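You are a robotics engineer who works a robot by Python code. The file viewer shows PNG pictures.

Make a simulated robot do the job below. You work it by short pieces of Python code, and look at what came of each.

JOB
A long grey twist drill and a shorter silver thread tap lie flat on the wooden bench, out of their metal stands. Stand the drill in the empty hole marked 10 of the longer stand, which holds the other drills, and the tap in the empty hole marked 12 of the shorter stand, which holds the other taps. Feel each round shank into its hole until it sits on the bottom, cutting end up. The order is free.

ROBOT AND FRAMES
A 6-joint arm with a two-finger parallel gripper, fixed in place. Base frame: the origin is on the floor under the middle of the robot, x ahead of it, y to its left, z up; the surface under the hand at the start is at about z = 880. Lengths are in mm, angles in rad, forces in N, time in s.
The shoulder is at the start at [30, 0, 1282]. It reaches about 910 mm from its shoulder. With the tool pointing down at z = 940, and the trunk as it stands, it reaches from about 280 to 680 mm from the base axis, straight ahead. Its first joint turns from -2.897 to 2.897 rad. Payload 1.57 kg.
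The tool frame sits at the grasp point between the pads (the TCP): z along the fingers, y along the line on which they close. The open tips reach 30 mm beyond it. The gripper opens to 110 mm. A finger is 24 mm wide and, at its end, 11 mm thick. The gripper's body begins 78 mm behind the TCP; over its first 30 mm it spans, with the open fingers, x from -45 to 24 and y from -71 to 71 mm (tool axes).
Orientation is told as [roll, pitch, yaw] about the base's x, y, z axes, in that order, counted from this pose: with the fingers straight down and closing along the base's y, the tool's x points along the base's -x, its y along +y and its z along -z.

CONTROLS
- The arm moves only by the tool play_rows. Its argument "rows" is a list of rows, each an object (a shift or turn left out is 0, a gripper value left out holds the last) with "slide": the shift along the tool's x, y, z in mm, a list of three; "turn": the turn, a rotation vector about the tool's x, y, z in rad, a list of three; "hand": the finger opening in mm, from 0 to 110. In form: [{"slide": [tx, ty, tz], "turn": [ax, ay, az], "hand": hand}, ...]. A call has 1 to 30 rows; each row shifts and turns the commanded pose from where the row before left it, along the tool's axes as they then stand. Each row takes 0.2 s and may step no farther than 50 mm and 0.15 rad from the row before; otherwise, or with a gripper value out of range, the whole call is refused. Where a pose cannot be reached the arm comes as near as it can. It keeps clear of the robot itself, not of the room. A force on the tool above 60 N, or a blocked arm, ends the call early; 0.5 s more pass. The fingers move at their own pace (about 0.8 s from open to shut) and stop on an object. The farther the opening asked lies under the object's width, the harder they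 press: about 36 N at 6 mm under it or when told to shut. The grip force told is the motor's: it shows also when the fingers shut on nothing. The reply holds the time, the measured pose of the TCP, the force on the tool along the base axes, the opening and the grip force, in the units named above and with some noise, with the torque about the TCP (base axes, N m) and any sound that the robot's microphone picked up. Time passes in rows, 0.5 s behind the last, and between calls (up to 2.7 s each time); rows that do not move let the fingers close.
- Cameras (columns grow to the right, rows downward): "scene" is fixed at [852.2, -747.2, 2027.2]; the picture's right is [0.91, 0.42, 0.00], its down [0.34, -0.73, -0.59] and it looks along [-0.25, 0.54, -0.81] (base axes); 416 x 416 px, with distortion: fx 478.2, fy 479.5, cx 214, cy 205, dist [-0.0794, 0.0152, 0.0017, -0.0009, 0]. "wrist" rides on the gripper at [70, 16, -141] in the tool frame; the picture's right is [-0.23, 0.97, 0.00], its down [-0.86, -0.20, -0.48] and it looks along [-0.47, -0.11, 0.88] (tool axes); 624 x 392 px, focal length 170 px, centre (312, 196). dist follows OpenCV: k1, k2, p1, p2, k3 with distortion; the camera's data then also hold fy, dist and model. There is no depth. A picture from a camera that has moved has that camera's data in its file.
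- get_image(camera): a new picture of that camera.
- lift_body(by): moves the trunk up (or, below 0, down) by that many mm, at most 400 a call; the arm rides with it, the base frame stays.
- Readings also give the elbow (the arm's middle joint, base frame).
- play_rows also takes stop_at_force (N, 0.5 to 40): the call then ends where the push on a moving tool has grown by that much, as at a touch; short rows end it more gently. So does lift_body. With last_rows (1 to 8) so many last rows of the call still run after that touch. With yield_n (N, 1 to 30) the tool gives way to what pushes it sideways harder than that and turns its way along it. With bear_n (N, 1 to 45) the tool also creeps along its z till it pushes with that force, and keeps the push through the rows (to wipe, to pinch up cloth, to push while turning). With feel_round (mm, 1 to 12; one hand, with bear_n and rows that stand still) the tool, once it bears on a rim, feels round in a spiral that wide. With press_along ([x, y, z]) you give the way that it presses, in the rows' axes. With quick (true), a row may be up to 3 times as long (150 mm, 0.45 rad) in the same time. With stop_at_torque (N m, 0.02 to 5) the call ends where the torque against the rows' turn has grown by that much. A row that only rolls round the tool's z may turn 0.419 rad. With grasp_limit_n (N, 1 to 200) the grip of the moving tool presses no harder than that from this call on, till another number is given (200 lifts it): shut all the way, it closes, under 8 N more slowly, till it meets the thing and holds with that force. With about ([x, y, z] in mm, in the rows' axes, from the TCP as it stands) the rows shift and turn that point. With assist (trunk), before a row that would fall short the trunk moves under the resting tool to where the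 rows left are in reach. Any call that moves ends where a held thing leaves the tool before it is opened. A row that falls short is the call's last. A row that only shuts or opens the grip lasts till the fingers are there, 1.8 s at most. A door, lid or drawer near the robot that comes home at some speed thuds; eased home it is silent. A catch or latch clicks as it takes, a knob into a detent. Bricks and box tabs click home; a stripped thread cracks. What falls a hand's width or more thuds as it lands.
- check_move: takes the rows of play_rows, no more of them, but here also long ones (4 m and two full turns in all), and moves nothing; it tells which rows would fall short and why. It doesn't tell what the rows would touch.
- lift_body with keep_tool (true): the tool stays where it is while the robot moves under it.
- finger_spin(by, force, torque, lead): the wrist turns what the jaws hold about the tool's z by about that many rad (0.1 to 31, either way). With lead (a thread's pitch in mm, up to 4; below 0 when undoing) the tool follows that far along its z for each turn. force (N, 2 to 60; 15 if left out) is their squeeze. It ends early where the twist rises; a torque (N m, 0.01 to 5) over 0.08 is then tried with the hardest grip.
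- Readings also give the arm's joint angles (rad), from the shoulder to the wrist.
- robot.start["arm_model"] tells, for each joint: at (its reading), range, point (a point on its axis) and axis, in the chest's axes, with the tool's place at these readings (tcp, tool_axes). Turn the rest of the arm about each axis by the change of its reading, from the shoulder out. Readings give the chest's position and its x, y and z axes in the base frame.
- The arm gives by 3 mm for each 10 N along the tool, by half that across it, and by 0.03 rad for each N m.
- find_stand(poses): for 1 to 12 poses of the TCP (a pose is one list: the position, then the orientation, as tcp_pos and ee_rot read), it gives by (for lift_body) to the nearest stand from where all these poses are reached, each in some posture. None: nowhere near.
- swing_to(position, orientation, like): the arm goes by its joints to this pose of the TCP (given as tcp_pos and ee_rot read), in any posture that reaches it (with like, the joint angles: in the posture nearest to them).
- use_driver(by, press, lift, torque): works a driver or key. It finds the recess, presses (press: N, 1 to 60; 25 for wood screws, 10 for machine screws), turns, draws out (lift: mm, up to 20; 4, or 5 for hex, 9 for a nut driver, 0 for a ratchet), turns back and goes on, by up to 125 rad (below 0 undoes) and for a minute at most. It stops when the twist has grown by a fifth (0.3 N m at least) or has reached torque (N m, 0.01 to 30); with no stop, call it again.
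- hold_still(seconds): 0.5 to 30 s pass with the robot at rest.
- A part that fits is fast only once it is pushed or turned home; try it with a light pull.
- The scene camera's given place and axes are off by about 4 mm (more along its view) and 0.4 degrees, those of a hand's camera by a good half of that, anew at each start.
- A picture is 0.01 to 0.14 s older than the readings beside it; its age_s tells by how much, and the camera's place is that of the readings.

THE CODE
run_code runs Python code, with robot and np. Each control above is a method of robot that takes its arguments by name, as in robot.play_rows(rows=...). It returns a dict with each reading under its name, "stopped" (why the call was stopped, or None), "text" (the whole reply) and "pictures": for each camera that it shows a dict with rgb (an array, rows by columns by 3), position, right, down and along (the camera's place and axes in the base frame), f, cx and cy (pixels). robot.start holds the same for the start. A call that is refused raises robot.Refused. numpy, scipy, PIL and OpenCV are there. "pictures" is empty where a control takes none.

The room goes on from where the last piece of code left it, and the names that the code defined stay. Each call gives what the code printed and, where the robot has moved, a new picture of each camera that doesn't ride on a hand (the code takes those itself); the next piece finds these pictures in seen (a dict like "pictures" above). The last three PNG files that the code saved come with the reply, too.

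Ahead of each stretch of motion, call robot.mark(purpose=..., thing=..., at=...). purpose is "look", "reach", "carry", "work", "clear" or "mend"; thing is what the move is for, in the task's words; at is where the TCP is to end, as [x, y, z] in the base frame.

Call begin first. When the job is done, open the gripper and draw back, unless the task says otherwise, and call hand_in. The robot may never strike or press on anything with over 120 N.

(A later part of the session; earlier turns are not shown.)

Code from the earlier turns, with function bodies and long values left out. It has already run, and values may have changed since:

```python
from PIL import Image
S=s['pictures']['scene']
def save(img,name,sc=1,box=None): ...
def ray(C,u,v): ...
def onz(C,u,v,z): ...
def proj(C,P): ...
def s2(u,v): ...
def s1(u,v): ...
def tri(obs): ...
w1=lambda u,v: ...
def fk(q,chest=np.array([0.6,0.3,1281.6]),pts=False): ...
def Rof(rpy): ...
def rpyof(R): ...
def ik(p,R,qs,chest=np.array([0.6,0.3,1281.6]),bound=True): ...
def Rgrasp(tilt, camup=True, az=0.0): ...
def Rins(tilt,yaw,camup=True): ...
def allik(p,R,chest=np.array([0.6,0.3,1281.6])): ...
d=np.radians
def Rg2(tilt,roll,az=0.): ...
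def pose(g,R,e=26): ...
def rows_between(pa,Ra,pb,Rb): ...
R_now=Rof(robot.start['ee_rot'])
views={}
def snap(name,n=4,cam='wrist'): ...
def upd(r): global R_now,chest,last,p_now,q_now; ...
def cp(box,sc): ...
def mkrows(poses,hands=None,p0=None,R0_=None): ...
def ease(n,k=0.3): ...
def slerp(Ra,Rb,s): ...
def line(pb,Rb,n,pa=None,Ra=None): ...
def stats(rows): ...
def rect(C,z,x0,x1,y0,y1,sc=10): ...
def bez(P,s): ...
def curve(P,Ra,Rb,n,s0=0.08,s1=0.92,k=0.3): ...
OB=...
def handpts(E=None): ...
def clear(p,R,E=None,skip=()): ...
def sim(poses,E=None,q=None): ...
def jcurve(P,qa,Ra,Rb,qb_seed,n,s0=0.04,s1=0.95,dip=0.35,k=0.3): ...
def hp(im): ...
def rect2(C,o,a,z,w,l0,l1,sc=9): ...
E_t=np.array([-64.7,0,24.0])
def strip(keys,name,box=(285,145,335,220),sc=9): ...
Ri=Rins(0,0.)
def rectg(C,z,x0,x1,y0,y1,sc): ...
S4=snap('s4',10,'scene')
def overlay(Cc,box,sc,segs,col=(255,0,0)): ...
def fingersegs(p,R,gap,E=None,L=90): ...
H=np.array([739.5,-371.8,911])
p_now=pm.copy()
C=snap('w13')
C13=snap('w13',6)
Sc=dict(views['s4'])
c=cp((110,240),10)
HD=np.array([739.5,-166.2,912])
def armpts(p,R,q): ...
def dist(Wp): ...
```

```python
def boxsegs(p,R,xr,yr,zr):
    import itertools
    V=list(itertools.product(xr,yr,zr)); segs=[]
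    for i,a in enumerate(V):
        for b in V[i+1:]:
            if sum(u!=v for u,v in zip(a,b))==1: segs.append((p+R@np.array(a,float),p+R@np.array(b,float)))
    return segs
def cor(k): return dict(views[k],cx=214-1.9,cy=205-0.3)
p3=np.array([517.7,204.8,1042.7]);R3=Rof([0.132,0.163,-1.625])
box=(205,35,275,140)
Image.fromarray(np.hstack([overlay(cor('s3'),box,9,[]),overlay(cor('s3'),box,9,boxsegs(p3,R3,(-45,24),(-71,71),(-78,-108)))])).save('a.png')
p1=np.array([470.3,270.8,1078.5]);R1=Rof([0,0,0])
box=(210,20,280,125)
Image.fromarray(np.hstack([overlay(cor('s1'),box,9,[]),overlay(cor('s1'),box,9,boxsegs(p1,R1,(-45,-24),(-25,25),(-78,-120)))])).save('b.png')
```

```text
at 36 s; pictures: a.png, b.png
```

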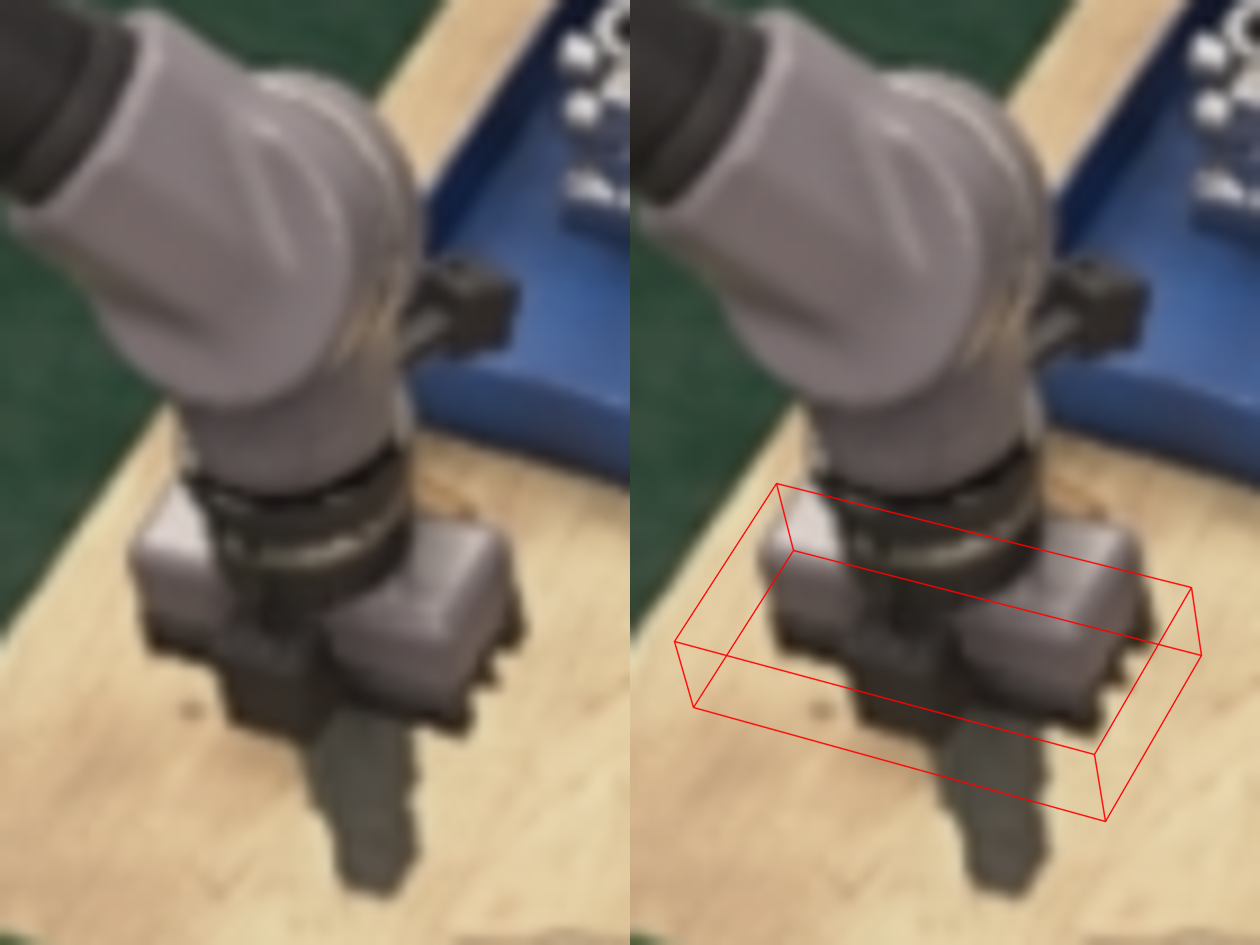

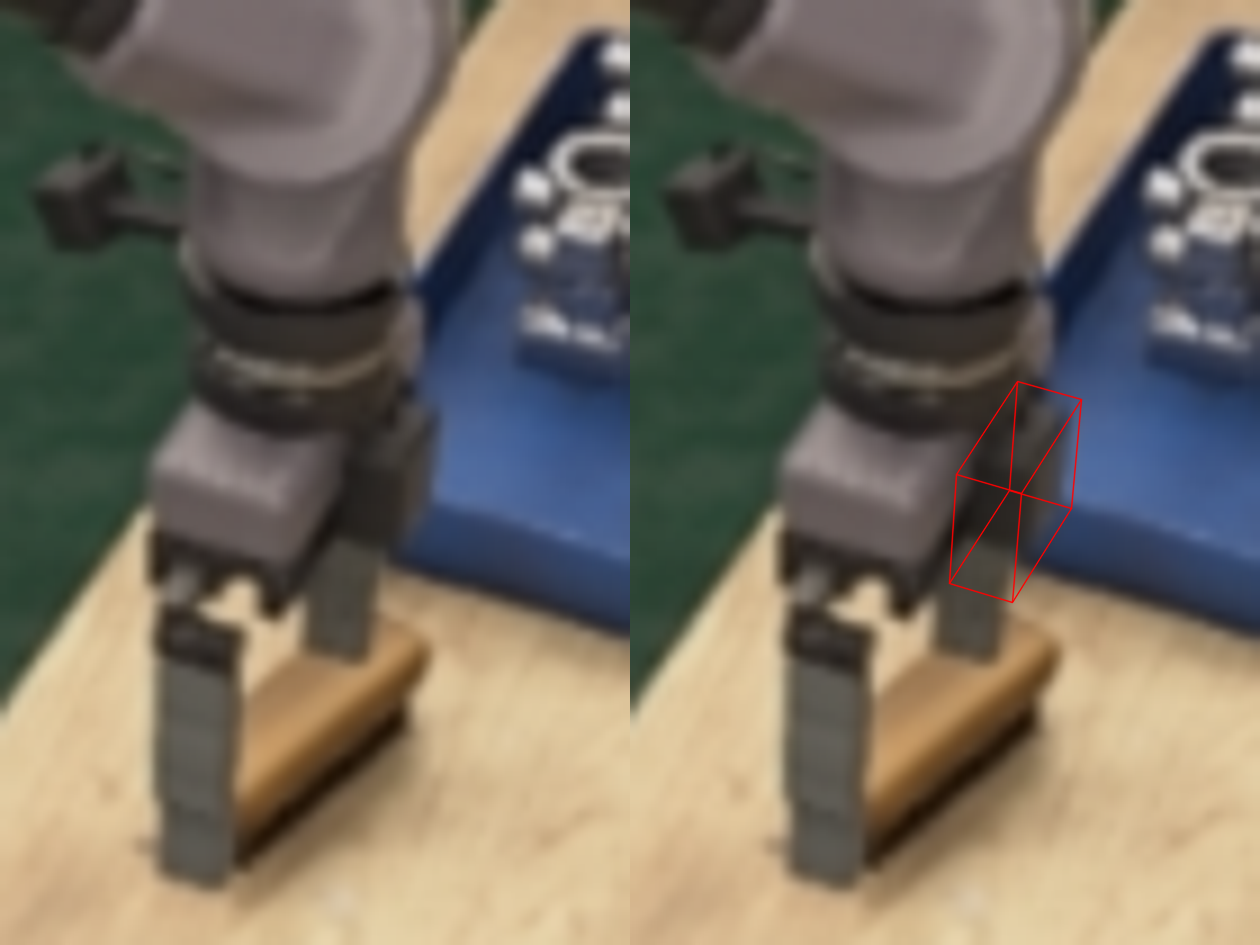

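```python
def armpts(p,R,q):
    P=[p+R@np.array(v,float) for v in [(x,y,z) for x in (-26,24) for y in np.linspace(-71,71,9) for z in (-78,-100,-122)]]
    P+=[p+R@np.array(v,float) for v in [(-45,y,z) for y in np.linspace(-20,20,5) for z in (-78,-100,-124)]]
    P+=[p+R@np.array((35*np.cos(a),35*np.sin(a),z)) for a in np.arange(0,6.28,.2) for z in np.arange(-125,-245,-8)]
    _,_,J=fk(q,chest,True); f=J[5]-J[4]; f/=np.linalg.norm(f); n=np.cross(f,R[:,2]); n/=np.linalg.norm(n); m=np.cross(n,f)
    P+=[J[5]+s*40*n+41*(np.cos(a)*f+np.sin(a)*m) for s in (-1,1) for a in np.arange(0,6.28,.2)]
    return np.array(P)
OB[0]=((352,594),(-288,66),921)
for s in (72,76,80,85):
    for yw in (35,38,41,44):
        R=Rins(0,d(yw)); p=np.array([HD[0],HD[1],886+s])-26.5*R[:,2]
        q,e=ik(p,R,[.6,1.5,0,.8,1.2,1.3,.3],chest); print(s,yw,q,round(e,1),dist(armpts(p,R,q))[:8])
```

```text
72 35 [0.58 1.45 0.   0.96 1.39 1.57 0.24] 0.0 [0, 40, 245, 26, 107, 35, 67, 21]
72 38 [0.59 1.5  0.   0.84 1.32 1.6  0.3 ] 0.0 [2, 46, 252, 22, 109, 29, 65, 21]
72 41 [0.6  1.56 0.   0.7  1.25 1.64 0.38] 0.0 [3, 53, 258, 20, 110, 23, 59, 21]
72 44 [0.6  1.65 0.   0.49 1.17 1.68 0.48] 0.0 [6, 59, 264, 19, 111, 16, 43, 22]
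76 35 [0.58 1.44 0.   0.97 1.39 1.57 0.24] 0.0 [0, 40, 245, 29, 107, 35, 71, 25]
76 38 [0.59 1.48 0.   0.85 1.32 1.6  0.3 ] 0.0 [6, 46, 252, 26, 109, 29, 68, 25]
76 41 [0.6  1.54 0.   0.72 1.25 1.64 0.37] 0.0 [6, 53, 258, 23, 110, 23, 60, 25]
76 44 [0.6  1.63 0.   0.51 1.17 1.68 0.48] 0.0 [9, 59, 264, 23, 111, 16, 44, 26]
80 35 [0.58 1.43 0.   0.98 1.39 1.57 0.24] 0.0 [4, 40, 245, 32, 107, 35, 74, 29]
80 38 [0.59 1.47 0.   0.87 1.32 1.6  0.3 ] 0.0 [9, 46, 252, 29, 109, 29, 72, 29]
80 41 [0.6  1.53 0.   0.73 1.25 1.64 0.37] 0.0 [10, 53, 258, 27, 110, 23, 61, 29]
80 44 [0.6  1.62 0.   0.54 1.17 1.68 0.47] 0.0 [12, 59, 264, 27, 111, 16, 45, 30]
85 35 [0.58 1.41 0.   0.99 1.39 1.57 0.24] 0.0 [6, 40, 245, 36, 107, 35, 78, 34]
85 38 [0.59 1.46 0.   0.88 1.32 1.6  0.3 ] 0.0 [13, 46, 252, 34, 109, 29, 76, 34]
85 41 [0.6  1.52 0.   0.75 1.25 1.64 0.37] 0.0 [15, 53, 258, 32, 110, 23, 62, 34]
85 44 [0.6  1.6  0.   0.56 1.18 1.68 0.46] 0.0 [17, 59, 264, 32, 111, 16, 47, 35]
at 36 s; pictures: none, as the robot has not moved
```

```python
RO=d(5.8); Rd=Rg2(0,RO)
gd=np.array([598.3,300+78,885.3]); pd_=gd-26.7*Rd[:,2]; pre=pd_+(0,0,14); print(pd_)
P=[p_now,p_now+(-120,0,20),(610,-330,1290),(560,60,1150),(570,370,1120),pre+(0,0,70),pre]
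poses=jcurve(P,q_now,R_now,Rd,[-0.61,1.37,0,.44,-.49,1.47,1.77],30,s0=0.05,s1=0.9,dip=0.5,k=0.25)
rows=mkrows(poses,[21]*4+[26]*26); stats(rows); sim(poses); print(robot.check_move(rows=rows)['text'])
```

```text
[595.6  378.   911.86]
30 rows; max step 39.5 max turn 0.131
[ 709. -373.  953.] [0.71 1.43 0.   1.03 1.96 1.26 0.14] 0.0 dq 0.03 (0, 5)
[ 697. -372.  957.] [0.72 1.37 0.   1.13 1.96 1.26 0.14] 0.0 dq 0.1 (2, 5)
[ 681. -370.  968.] [0.73 1.28 0.   1.26 1.96 1.26 0.14] 0.0 dq 0.13 (15, 0)
[ 664. -365.  987.] [0.74 1.18 0.   1.39 1.93 1.24 0.16] 0.0 dq 0.13 (36, 0)
[ 648. -353. 1012.] [0.76 1.06 0.   1.5  1.86 1.21 0.21] 0.0 dq 0.12 (56, 5)
[ 634. -334. 1040.] [0.76 0.95 0.   1.59 1.77 1.16 0.27] 0.0 dq 0.12 (79, 5)
[ 624. -309. 1067.] [0.75 0.83 0.   1.66 1.67 1.11 0.34] 0.0 dq 0.11 (102, 5)
[ 615. -278. 1090.] [0.73 0.73 0.   1.72 1.56 1.05 0.41] 0.0 dq 0.11 (121, 1)
[ 608. -243. 1108.] [0.69 0.64 0.   1.76 1.44 1.   0.49] 0.0 dq 0.12 (126, 1)
[ 602. -207. 1122.] [0.64 0.56 0.   1.79 1.31 0.96 0.57] 0.0 dq 0.12 (125, 1)
[ 598. -169. 1131.] [0.58 0.5  0.   1.8  1.18 0.92 0.65] 0.0 dq 0.13 (126, 1)
[ 594. -130. 1138.] [0.51 0.45 0.   1.81 1.05 0.9  0.74] 0.0 dq 0.13 (128, 1)
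[ 590.  -90. 1141.] [0.43 0.41 0.   1.8  0.92 0.88 0.83] 0.0 dq 0.13 (129, 1)
[ 588.  -51. 1143.] [0.35 0.4  0.   1.78 0.78 0.89 0.91] 0.0 dq 0.14 (128, 1)
[ 585.  -12. 1141.] [0.26 0.39 0.   1.75 0.65 0.9  1.  ] 0.0 dq 0.14 (126, 1)
[ 583.   28. 1138.] [0.17 0.41 0.   1.7  0.51 0.93 1.09] 0.0 dq 0.14 (123, 1)
[ 582.   67. 1133.] [0.07 0.43 0.   1.64 0.38 0.98 1.18] 0.0 dq 0.13 (129, 1)
[ 581.  106. 1126.] [-0.02  0.48  0.    1.56  0.25  1.03  1.26] 0.0 dq 0.13 (128, 2)
[ 580.  144. 1117.] [-0.12  0.53  0.    1.47  0.12  1.1   1.35] 0.0 dq 0.13 (121, 2)
[ 580.  183. 1107.] [-0.21  0.6   0.    1.37 -0.    1.17  1.43] 0.0 dq 0.12 (123, 2)
[ 580.  220. 1094.] [-0.3   0.68  0.    1.25 -0.12  1.25  1.5 ] 0.0 dq 0.12 (134, 2)
[ 581.  256. 1078.] [-0.39  0.77  0.    1.13 -0.23  1.32  1.58] 0.0 dq 0.13 (152, 2)
[ 583.  291. 1060.] [-0.46  0.87  0.    0.99 -0.34  1.4   1.64] 0.0 dq 0.14 (147, 7)
[ 585.  323. 1038.] [-0.53  0.98  0.    0.84 -0.43  1.46  1.7 ] 0.0 dq 0.15 (126, 7)
[ 588.  349. 1013.] [-0.58  1.1   0.    0.69 -0.5   1.52  1.75] 0.0 dq 0.15 (101, 7)
[591. 366. 987.] [-0.6   1.19  0.    0.59 -0.5   1.52  1.75] 0.0 dq 0.1 (74, 7)
[594. 375. 962.] [-0.61  1.26  0.    0.51 -0.5   1.52  1.75] 0.0 dq 0.08 (49, 7)
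[595. 378. 942.] [-0.61  1.32  0.    0.46 -0.5   1.52  1.75] 0.0 dq 0.06 (30, 7)
[596. 378. 930.] [-0.61  1.35  0.    0.43 -0.5   1.52  1.75] 0.0 dq 0.03 (18, 7)
[596. 378. 926.] [-0.61  1.36  0.    0.42 -0.5   1.52  1.75] 0.0 dq 0.01 (13, 7)
every row is in reach
at 36 s; pictures: scene
```

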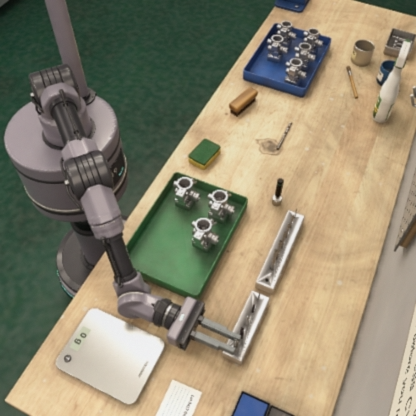

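```python
robot.mark(purpose='reach',thing='twist drill',at=list(map(float,pd_)))
upd(robot.play_rows(rows=rows)); print(pre,rpyof(Rd))
C=snap('w14'); save(C['rgb'],'w.png',2); save(C['rgb'],'b.png',7,(240,100,400,240))
Image.fromarray(np.hstack([rect2(views[k],(598.3,300),np.array([0,1.,0]),885.5,20,-10,145,7) for k in ('w2','w7','w14')])).save('a.png')
print(C['position']-R_now@np.array([70,16,-141]))
```

```text
clock: 42.2
tcp_pos: [595.8, 379.4, 923.6]
ee_rot: [0.1, -0.001, -1.572]
force: [0.5, 0.6, -0.2]
torque: [0.0, -0.01, 0.0]
finger_gap: 25.7
grasp_force: 0.1
joint angles: [-0.609, 1.375, 0.0, 0.391, -0.513, 1.538, 1.745]
elbow: [314.0, 196.9, 1195.2]
joints allow a turn about the tool's z of: [1.222, -4.712]
trunk travel left (down, up): [-155.0, 435.0]
chest position: [0.8, 0.4, 1162.4]
chest axes: [[1.0, 0.0, -0.0002], [0.0, 1.0, -0.0002], [0.0002, 0.0002, 1.0]]
[595.6  378.   925.86] [ 0.1   0.   -1.57]
[597.17 379.16 924.18]
at 42 s; pictures: scene, w.png, b.png, a.png
```

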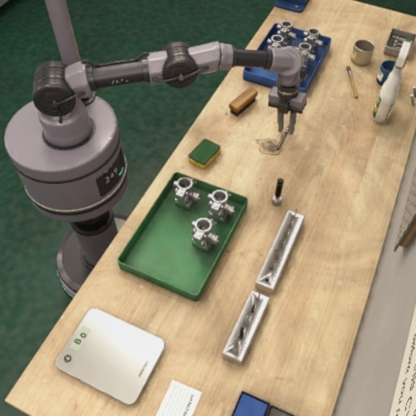

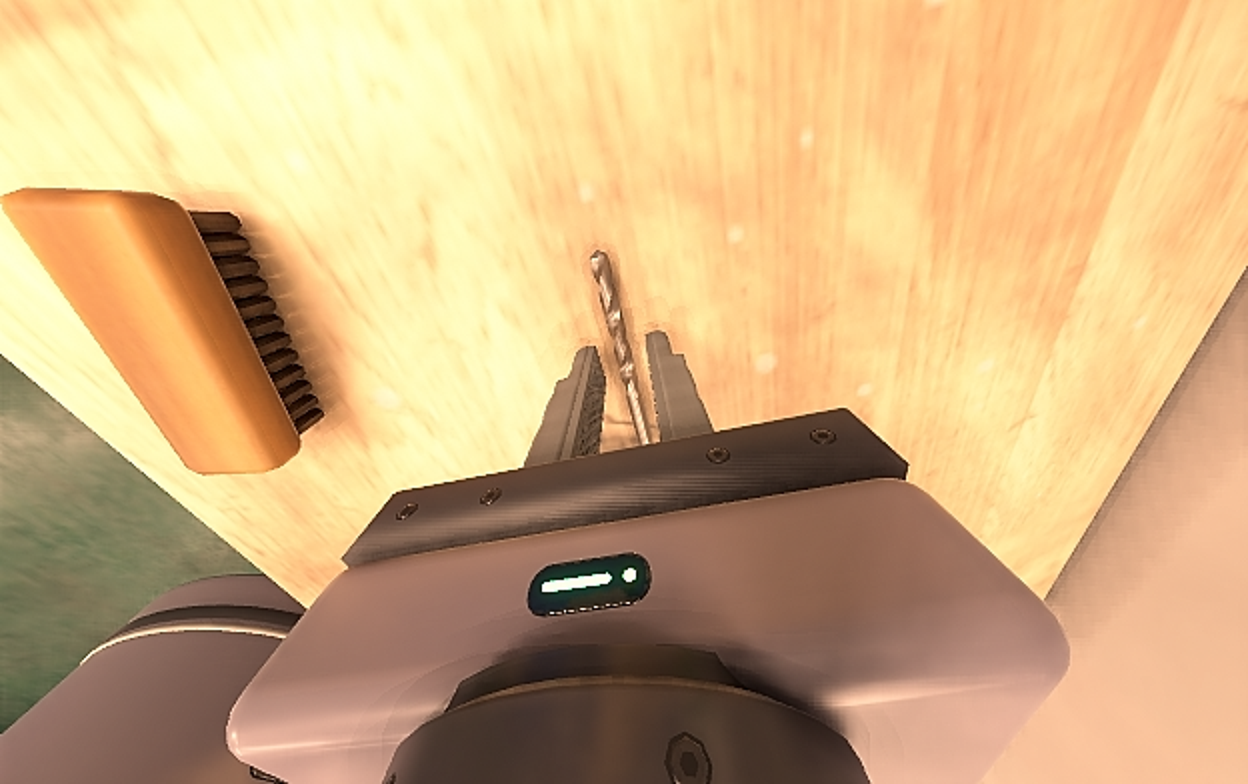

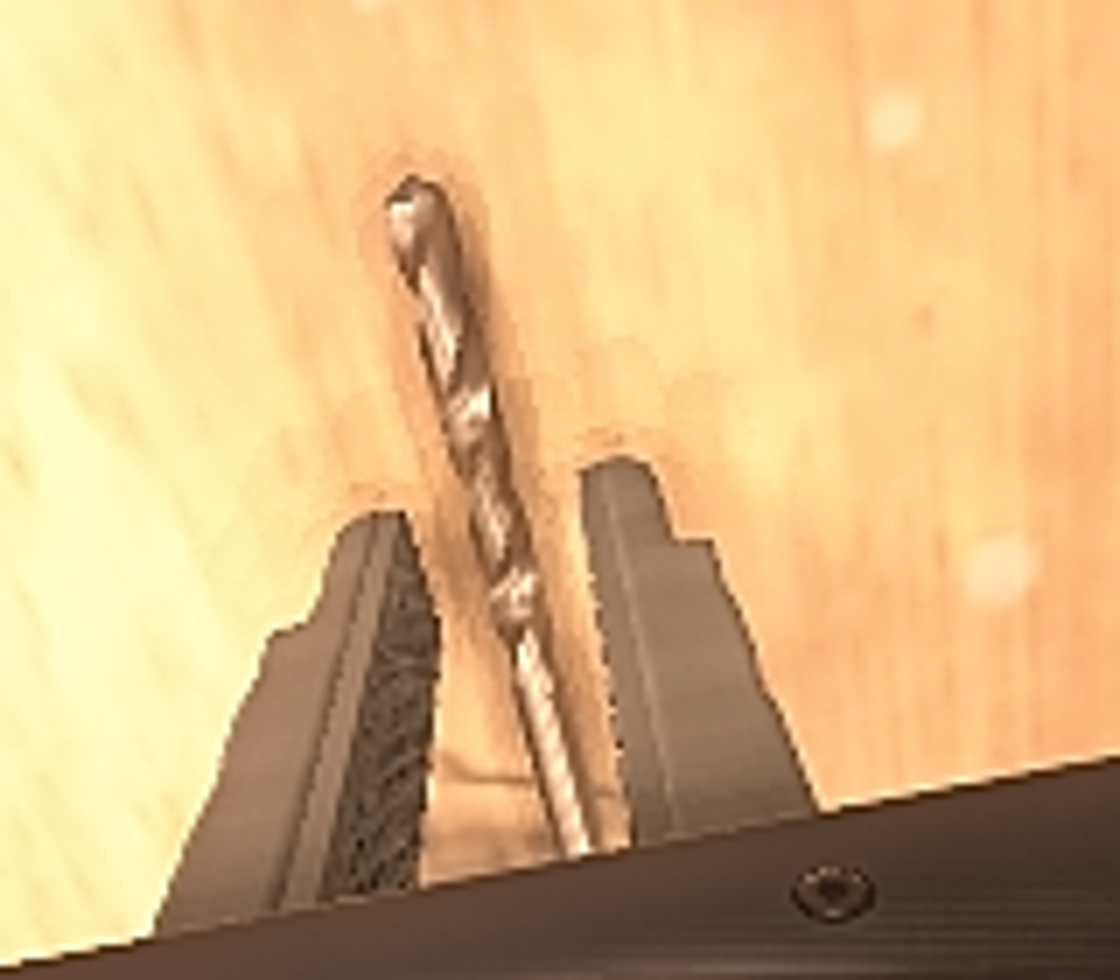

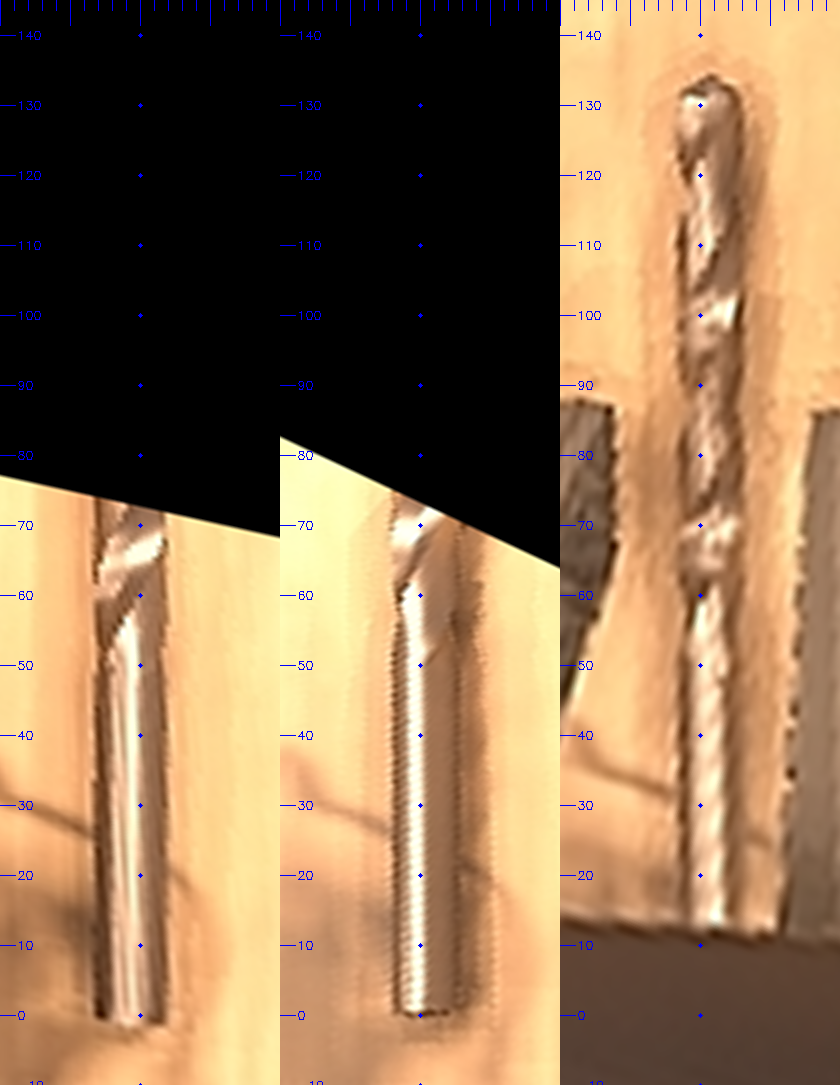

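```python
p0=p_now.copy(); dz=[3,6,8.5]+list(8.5+1.2*np.arange(1,9))
poses=[(p0+np.array([0,0,-z]),R_now) for z in dz]
rows=mkrows(poses,[18]*len(dz))+[{'slide':list(map(float,R_now.T@np.array([0,0,-1.0]))),'hand':14},{'hand':0}]
print(robot.check_move(rows=rows)['text'])
upd(robot.play_rows(rows=rows,stop_at_force=3,last_rows=2))
C=snap('w15'); strip(['w14','w15'],'b.png',box=(285,118,335,225),sc=9)
print(C['position']-R_now@np.array([70,16,-141]))
```

```text
every row is in reach
clock: 45.3
tcp_pos: [595.6, 377.7, 911.7]
ee_rot: [0.1, -0.001, -1.574]
force: [-0.4, -0.6, 2.0]
torque: [0.01, -0.02, -0.04]
finger_gap: 8.6
grasp_force: 35.8
joint angles: [-0.609, 1.377, 0.0, 0.429, -0.494, 1.489, 1.766]
elbow: [314.0, 196.9, 1195.2]
joints allow a turn about the tool's z of: [1.222, -4.712]
a touch in row 10; it went on from row 12
trunk travel left (down, up): [-155.0, 435.0]
chest position: [0.4, 0.0, 1162.4]
chest axes: [[1.0, 0.0, 0.0002], [0.0, 1.0, 0.0002], [-0.0002, -0.0002, 1.0]]
[595.33 377.96 912.18]
at 45 s; pictures: scene, b.png
```

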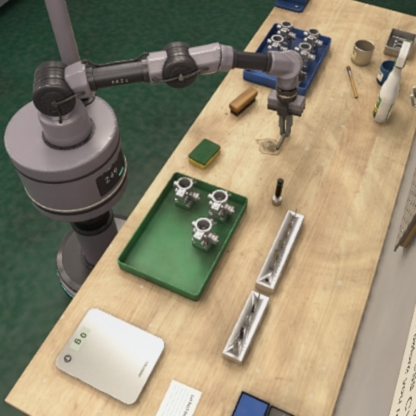

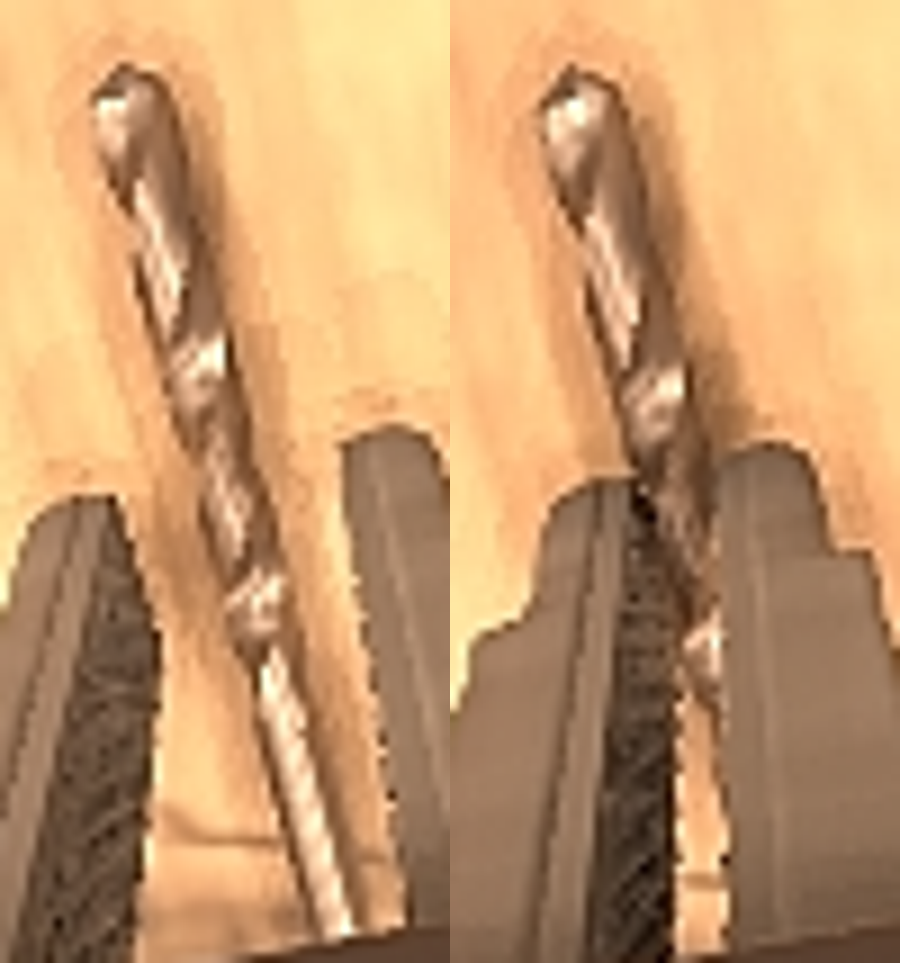

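```python
robot.mark(purpose='carry',thing='twist drill',at=list(map(float,np.array([HD[0],HD[1],964])-26.7*Rins(0,d(42))[:,2])))
rows=[{'slide':[0,0,-s]} for s in (3,6,6)]+[{}]*4
upd(robot.play_rows(rows=rows))
C=snap('w16'); strip(['w15','w16'],'b.png',box=(285,118,335,225),sc=9)
```

```text
clock: 46.8
tcp_pos: [594.6, 377.5, 927.3]
ee_rot: [0.1, -0.001, -1.572]
force: [0.4, -0.3, -0.3]
mean force: [-0.15, 0.02, -0.62]
torque: [0.01, 0.01, 0.04]
finger_gap: 8.6
grasp_force: 35.5
joint angles: [-0.611, 1.335, 0.0, 0.471, -0.496, 1.489, 1.766]
elbow: [310.5, 198.4, 1205.0]
joints allow a turn about the tool's z of: [1.222, -4.712]
trunk travel left (down, up): [-155.0, 435.0]
chest position: [0.7, 0.2, 1162.4]
chest axes: [[1.0, 0.0, -0.0001], [0.0, 1.0, 0.0], [0.0001, 0.0, 1.0]]
at 47 s; pictures: scene, b.png
```

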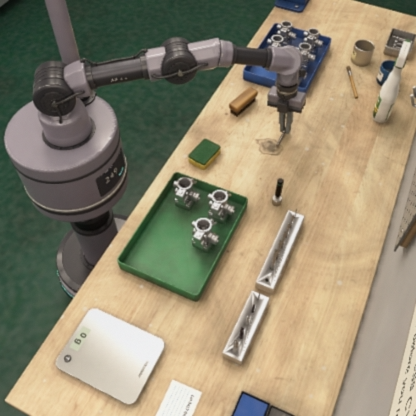

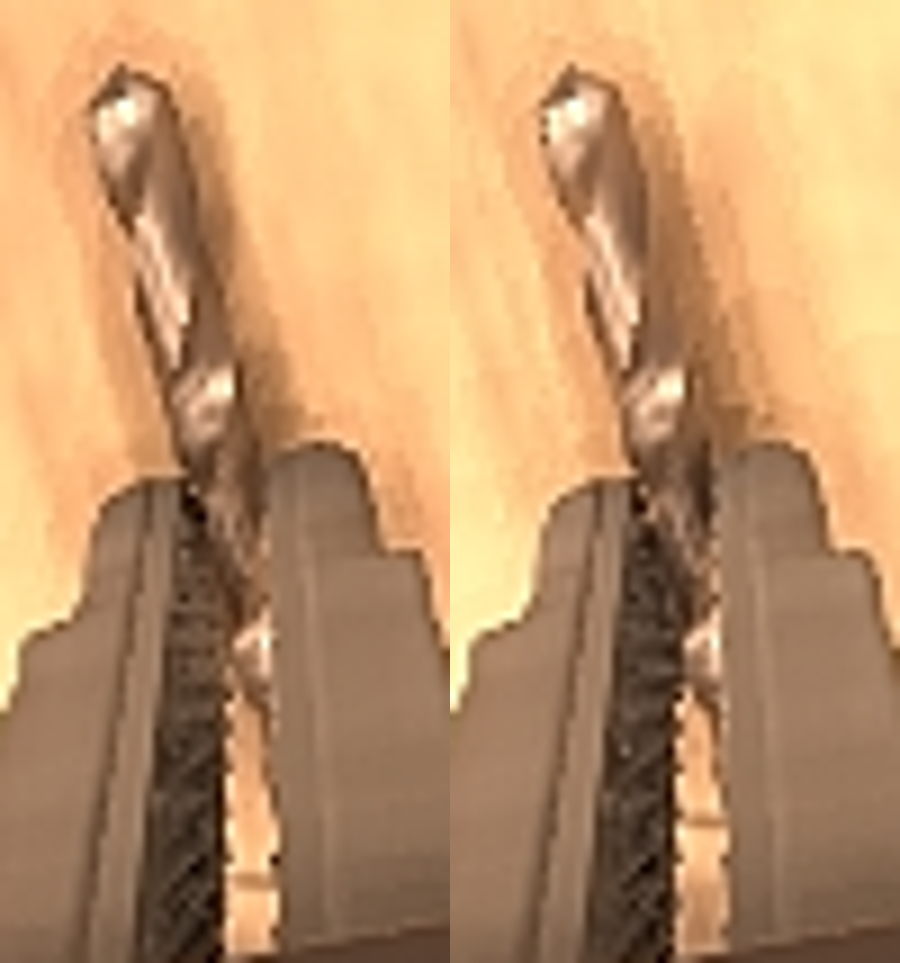

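```python
E_d=np.array([-78.0,0,26.7]); Rj=Rins(0,d(42))
tgt=HD+(0,0,9)-Rj@E_d; print(tgt)
P=[p_now,p_now+(-30,-15,230),(590,100,1170),(590,-120,1170),(630,-205,1080),tgt+(-35,-8,15),tgt]
poses=jcurve(P,q_now,R_now,Rj,[0.6,1.45,0,.8,1.25,1.64,.37],30,s0=0.04,s1=0.9,dip=0.45,k=0.3)
rows=mkrows(poses); stats(rows)
q=q_now.copy()
for p,R in poses:
    qn,e=ik(p,R,q,chest); dl=np.array([p+R@(E_d+(t,0,0)) for t in (0,30,60,100,133)])
    a_=dist(armpts(p,R,qn)); b_=dist(dl); f_=dist(np.array([p+R@np.array((x,y,z),float) for x in (-12,12) for y in (-16,16) for z in (30,0,-40)]))
    print(p.round(),qn,round(e,1),np.abs(qn-q).max().round(2),'arm',min(a_),np.argmin(a_),'drill',min(b_),np.argmin(b_),'fing',min(f_),np.argmin(f_)); q=qn
print(robot.check_move(rows=rows)['text'])
```

```text
[ 719.66 -184.07  999.  ]
30 rows; max step 33.0 max turn 0.138
[594. 377. 930.] [-0.61  1.32  0.    0.48 -0.49  1.49  1.77] 0.0 0.01 arm 104 10 drill 24 7 fing 19 7
[593. 376. 939.] [-0.61  1.3   0.    0.51 -0.49  1.49  1.77] 0.0 0.03 arm 109 10 drill 32 7 fing 27 7
[591. 374. 952.] [-0.61  1.26  0.    0.55 -0.49  1.49  1.77] 0.0 0.04 arm 119 10 drill 46 7 fing 41 7
[589. 370. 971.] [-0.6   1.2   0.    0.62 -0.47  1.47  1.75] 0.0 0.07 arm 134 10 drill 63 7 fing 59 7
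[587. 363. 993.] [-0.58  1.12  0.    0.71 -0.42  1.44  1.71] 0.0 0.09 arm 154 10 drill 83 7 fing 81 7
[ 585.  351. 1017.] [-0.55  1.03  0.    0.82 -0.37  1.4   1.66] 0.0 0.1 arm 177 10 drill 104 7 fing 105 7
[ 583.  333. 1041.] [-0.51  0.93  0.    0.93 -0.3   1.35  1.61] 0.0 0.11 arm 203 10 drill 125 7 fing 128 7
[ 582.  311. 1063.] [-0.46  0.84  0.    1.04 -0.22  1.3   1.55] 0.0 0.11 arm 212 2 drill 140 2 fing 150 7
[ 582.  284. 1083.] [-0.4   0.76  0.    1.14 -0.13  1.25  1.48] 0.0 0.11 arm 208 2 drill 127 2 fing 169 7
[ 582.  255. 1099.] [-0.34  0.69  0.    1.24 -0.05  1.2   1.41] 0.0 0.1 arm 206 2 drill 116 2 fing 168 2
[ 583.  225. 1111.] [-0.26  0.62  0.    1.32  0.05  1.17  1.33] 0.0 0.09 arm 206 2 drill 109 2 fing 154 2
[ 584.  193. 1121.] [-0.19  0.57  0.    1.4   0.14  1.14  1.26] 0.0 0.09 arm 209 2 drill 108 2 fing 143 2
[ 586.  161. 1129.] [-0.1   0.54  0.    1.46  0.24  1.12  1.18] 0.0 0.1 arm 203 1 drill 110 2 fing 137 2
[ 588.  128. 1134.] [-0.02  0.52  0.    1.5   0.34  1.12  1.1 ] 0.0 0.1 arm 195 1 drill 105 1 fing 135 2
[ 590.   95. 1137.] [0.07 0.51 0.   1.54 0.43 1.13 1.02] 0.0 0.1 arm 190 1 drill 94 1 fing 137 2
[ 593.   63. 1138.] [0.16 0.51 0.   1.57 0.53 1.16 0.94] 0.0 0.1 arm 185 1 drill 88 1 fing 137 1
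[ 597.   30. 1137.] [0.25 0.53 0.   1.59 0.63 1.2  0.86] 0.0 0.1 arm 177 1 drill 84 1 fing 130 1
[ 601.   -3. 1134.] [0.34 0.57 0.   1.59 0.72 1.25 0.79] 0.0 0.09 arm 166 1 drill 79 1 fing 128 1
[ 607.  -35. 1128.] [0.42 0.62 0.   1.59 0.81 1.31 0.72] 0.0 0.09 arm 153 1 drill 73 1 fing 127 1
[ 613.  -67. 1121.] [0.49 0.68 0.   1.58 0.9  1.37 0.64] 0.0 0.09 arm 135 1 drill 67 1 fing 121 4
[ 620.  -97. 1110.] [0.55 0.76 0.   1.56 0.98 1.44 0.58] 0.0 0.08 arm 117 1 drill 64 1 fing 109 4
[ 630. -125. 1097.] [0.59 0.85 0.   1.52 1.06 1.51 0.51] 0.0 0.09 arm 99 1 drill 66 1 fing 93 4
[ 641. -150. 1080.] [0.63 0.95 0.   1.46 1.13 1.57 0.46] 0.0 0.1 arm 83 1 drill 74 1 fing 74 4
[ 655. -169. 1062.] [0.64 1.05 0.   1.38 1.19 1.63 0.41] 0.0 0.11 arm 71 1 drill 62 4 fing 54 4
[ 670. -181. 1043.] [0.64 1.16 0.   1.27 1.22 1.66 0.38] 0.0 0.11 arm 58 1 drill 45 4 fing 40 4
[ 685. -187. 1026.] [0.63 1.24 0.   1.14 1.22 1.66 0.38] 0.0 0.13 arm 45 1 drill 34 4 fing 33 4
[ 699. -188. 1013.] [0.62 1.32 0.   1.01 1.22 1.66 0.38] 0.0 0.12 arm 43 1 drill 22 3 fing 20 4
[ 710. -186. 1004.] [0.61 1.39 0.   0.9  1.22 1.66 0.38] 0.0 0.11 arm 33 5 drill 13 3 fing 11 4
[ 717. -185. 1000.] [0.6  1.43 0.   0.83 1.22 1.66 0.38] 0.0 0.08 arm 24 5 drill 9 3 fing 8 4
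[ 720. -184.  999.] [0.6  1.45 0.   0.8  1.22 1.66 0.38] 0.0 0.03 arm 21 5 drill 8 3 fing 7 4
every row is in reach
at 47 s; pictures: scene
```

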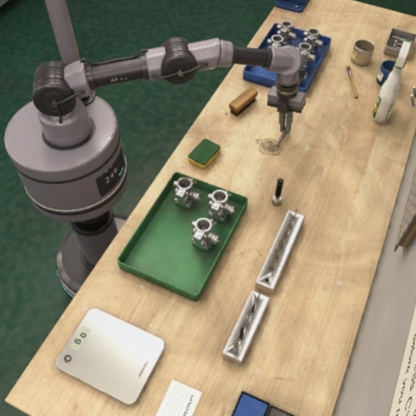

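```python
upd(robot.play_rows(rows=rows)); print(tgt,R_now*1000)
S7=snap('s7',10,'scene'); C=snap('w17',6)
box=(238,250,293,305)
Image.fromarray(np.hstack([overlay(S7,box,11,[]),overlay(S4,box,11,[])])).save('a.png'); save(C['rgb'],'w.png',2); strip(['w16','w17'],'b.png',box=(285,118,335,225),sc=9)
pc=C['position']-R_now@np.array([70,16,-141]); print(pc,'shank end',p_now+R_now@E_d,pc+R_now@E_d)
```

```text
clock: 53.2
tcp_pos: [719.6, -183.3, 996.0]
ee_rot: [2.969, 1.568, 0.565]
force: [-0.2, -0.5, -0.4]
torque: [0.0, 0.03, -0.03]
finger_gap: 8.6
grasp_force: 35.7
joint angles: [0.597, 1.468, 0.0, 0.766, 1.222, 1.66, 0.391]
elbow: [313.3, -194.4, 1156.2]
joints allow a turn about the tool's z of: [2.618, -3.316]
trunk travel left (down, up): [-155.0, 435.0]
chest position: [0.6, 0.2, 1162.4]
chest axes: [[1.0, 0.0, 0.0], [0.0, 1.0, 0.0], [0.0, 0.0, 1.0]]
[ 719.66 -184.07  999.  ] [[  -2.36  672.51  740.09]
 [  -1.5  -740.09  672.51]
 [1000.      0.48    2.75]]
[ 719.56 -183.73  994.98] shank end [ 739.54 -165.23  918.07] [ 739.5  -165.66  917.05]
at 53 s; pictures: scene, a.png, w.png, b.png
```

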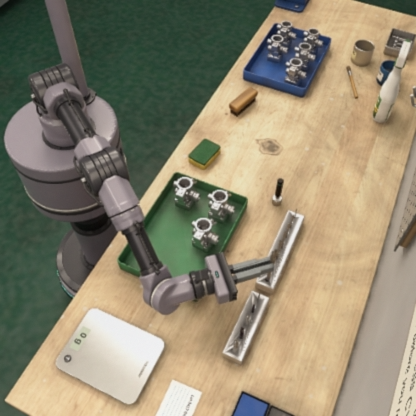

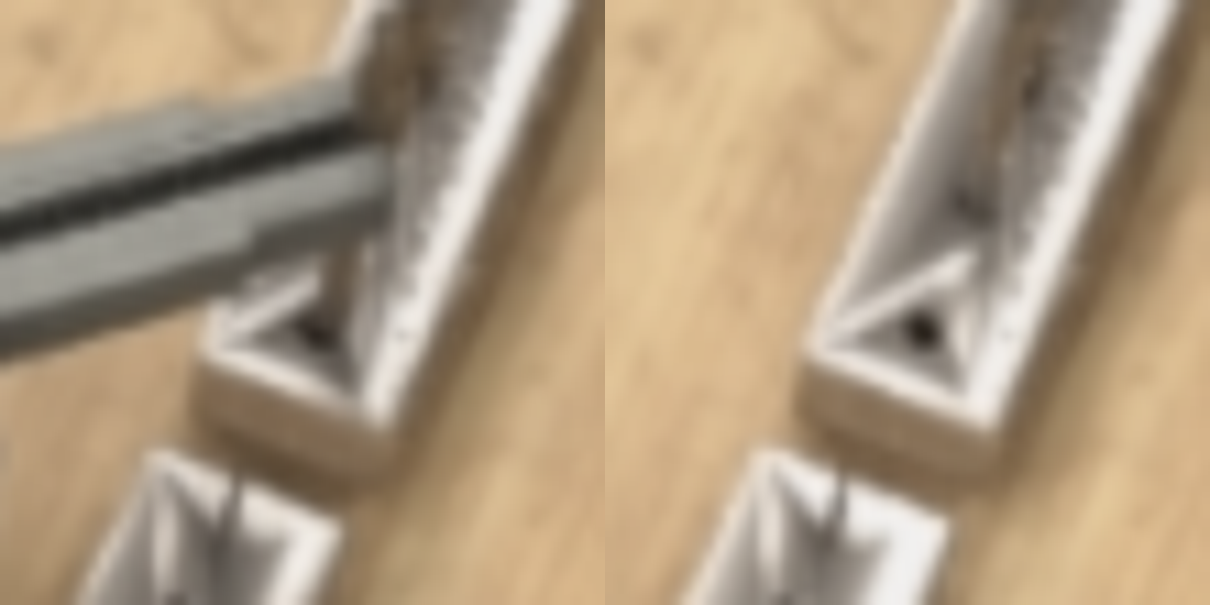

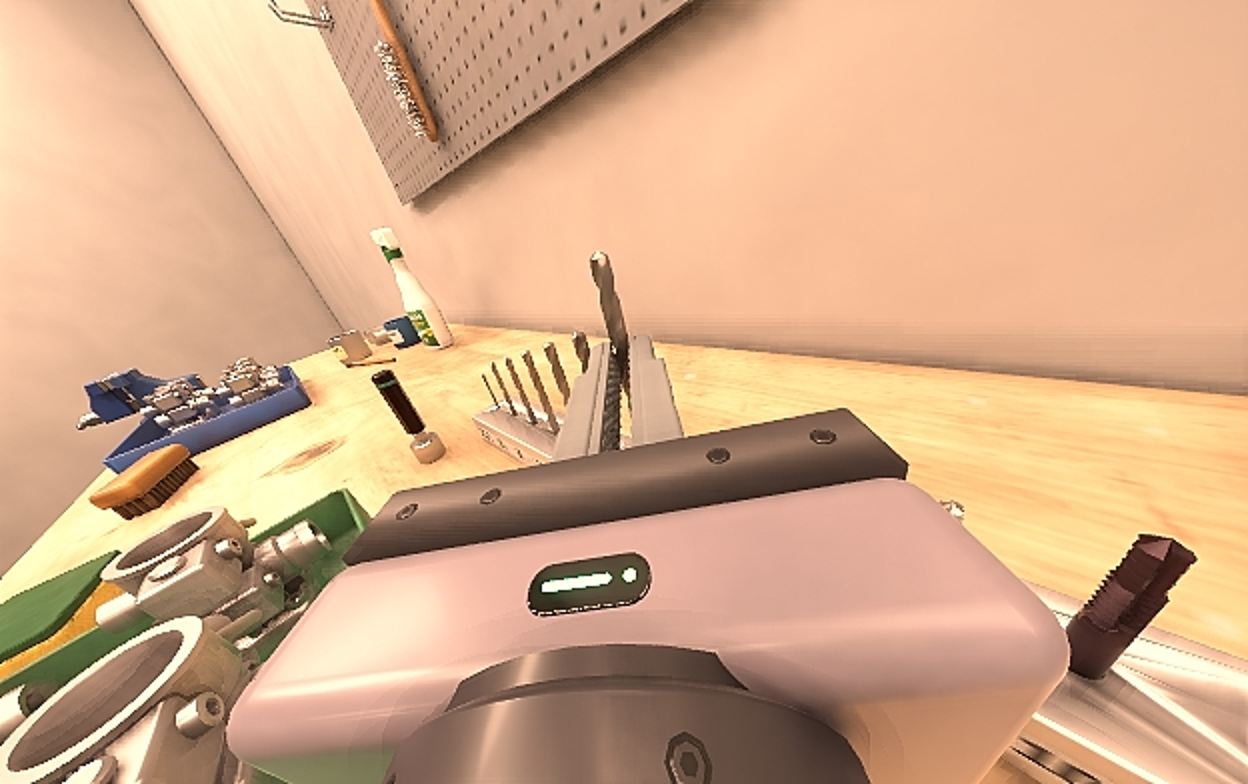

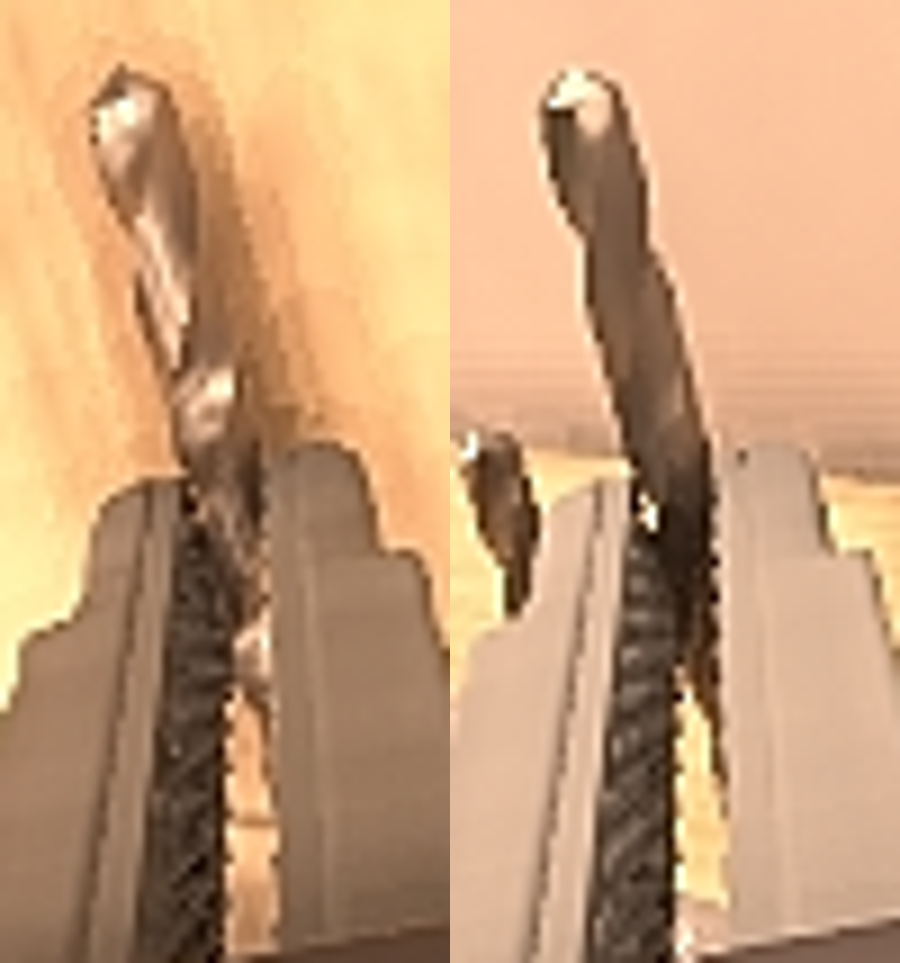

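```python
S7=snap('s7',16,'scene')
box=(256,256,282,290); sc=22
Sc7=dict(S7,cx=214-1.9,cy=205-0.6); Sc4=dict(S4,cx=214-1.9,cy=205-0.6)
pm=(p_now+pc)/2
e0=pm+R_now@E_d
def circ(c,r): return [(c+r*np.array([np.cos(a),np.sin(a),0]),c+r*np.array([np.cos(a+.3),np.sin(a+.3),0])) for a in np.arange(0,6.28,.3)]
segs=fingersegs(pm,R_now,8.6,E_d,133)+circ(e0,5)
dif=np.clip(128+3*(S7['rgb'].astype(float)-S4['rgb']),0,255).astype(np.uint8)
Image.fromarray(np.hstack([overlay(Sc7,box,sc,[]),overlay(Sc7,box,sc,segs)])).save('a.png')
Image.fromarray(np.hstack([overlay(Sc4,box,sc,circ(HD,5)),overlay(dict(Sc7,rgb=dif),box,sc,segs)])).save('b.png')
Sc5=dict(views['s5'],cx=214-1.9,cy=205-0.6); p5=np.array([715.3,-372.2,981.6]); b5=(222,328,248,362)
Image.fromarray(np.hstack([overlay(Sc5,b5,sc,fingersegs(p5,Ri,10.7,E_t)+circ(p5+Ri@E_t,6)),overlay(Sc4,b5,sc,circ(H,6))])).save('c.png')
```

```text
at 53 s; pictures: a.png, b.png, c.png
```

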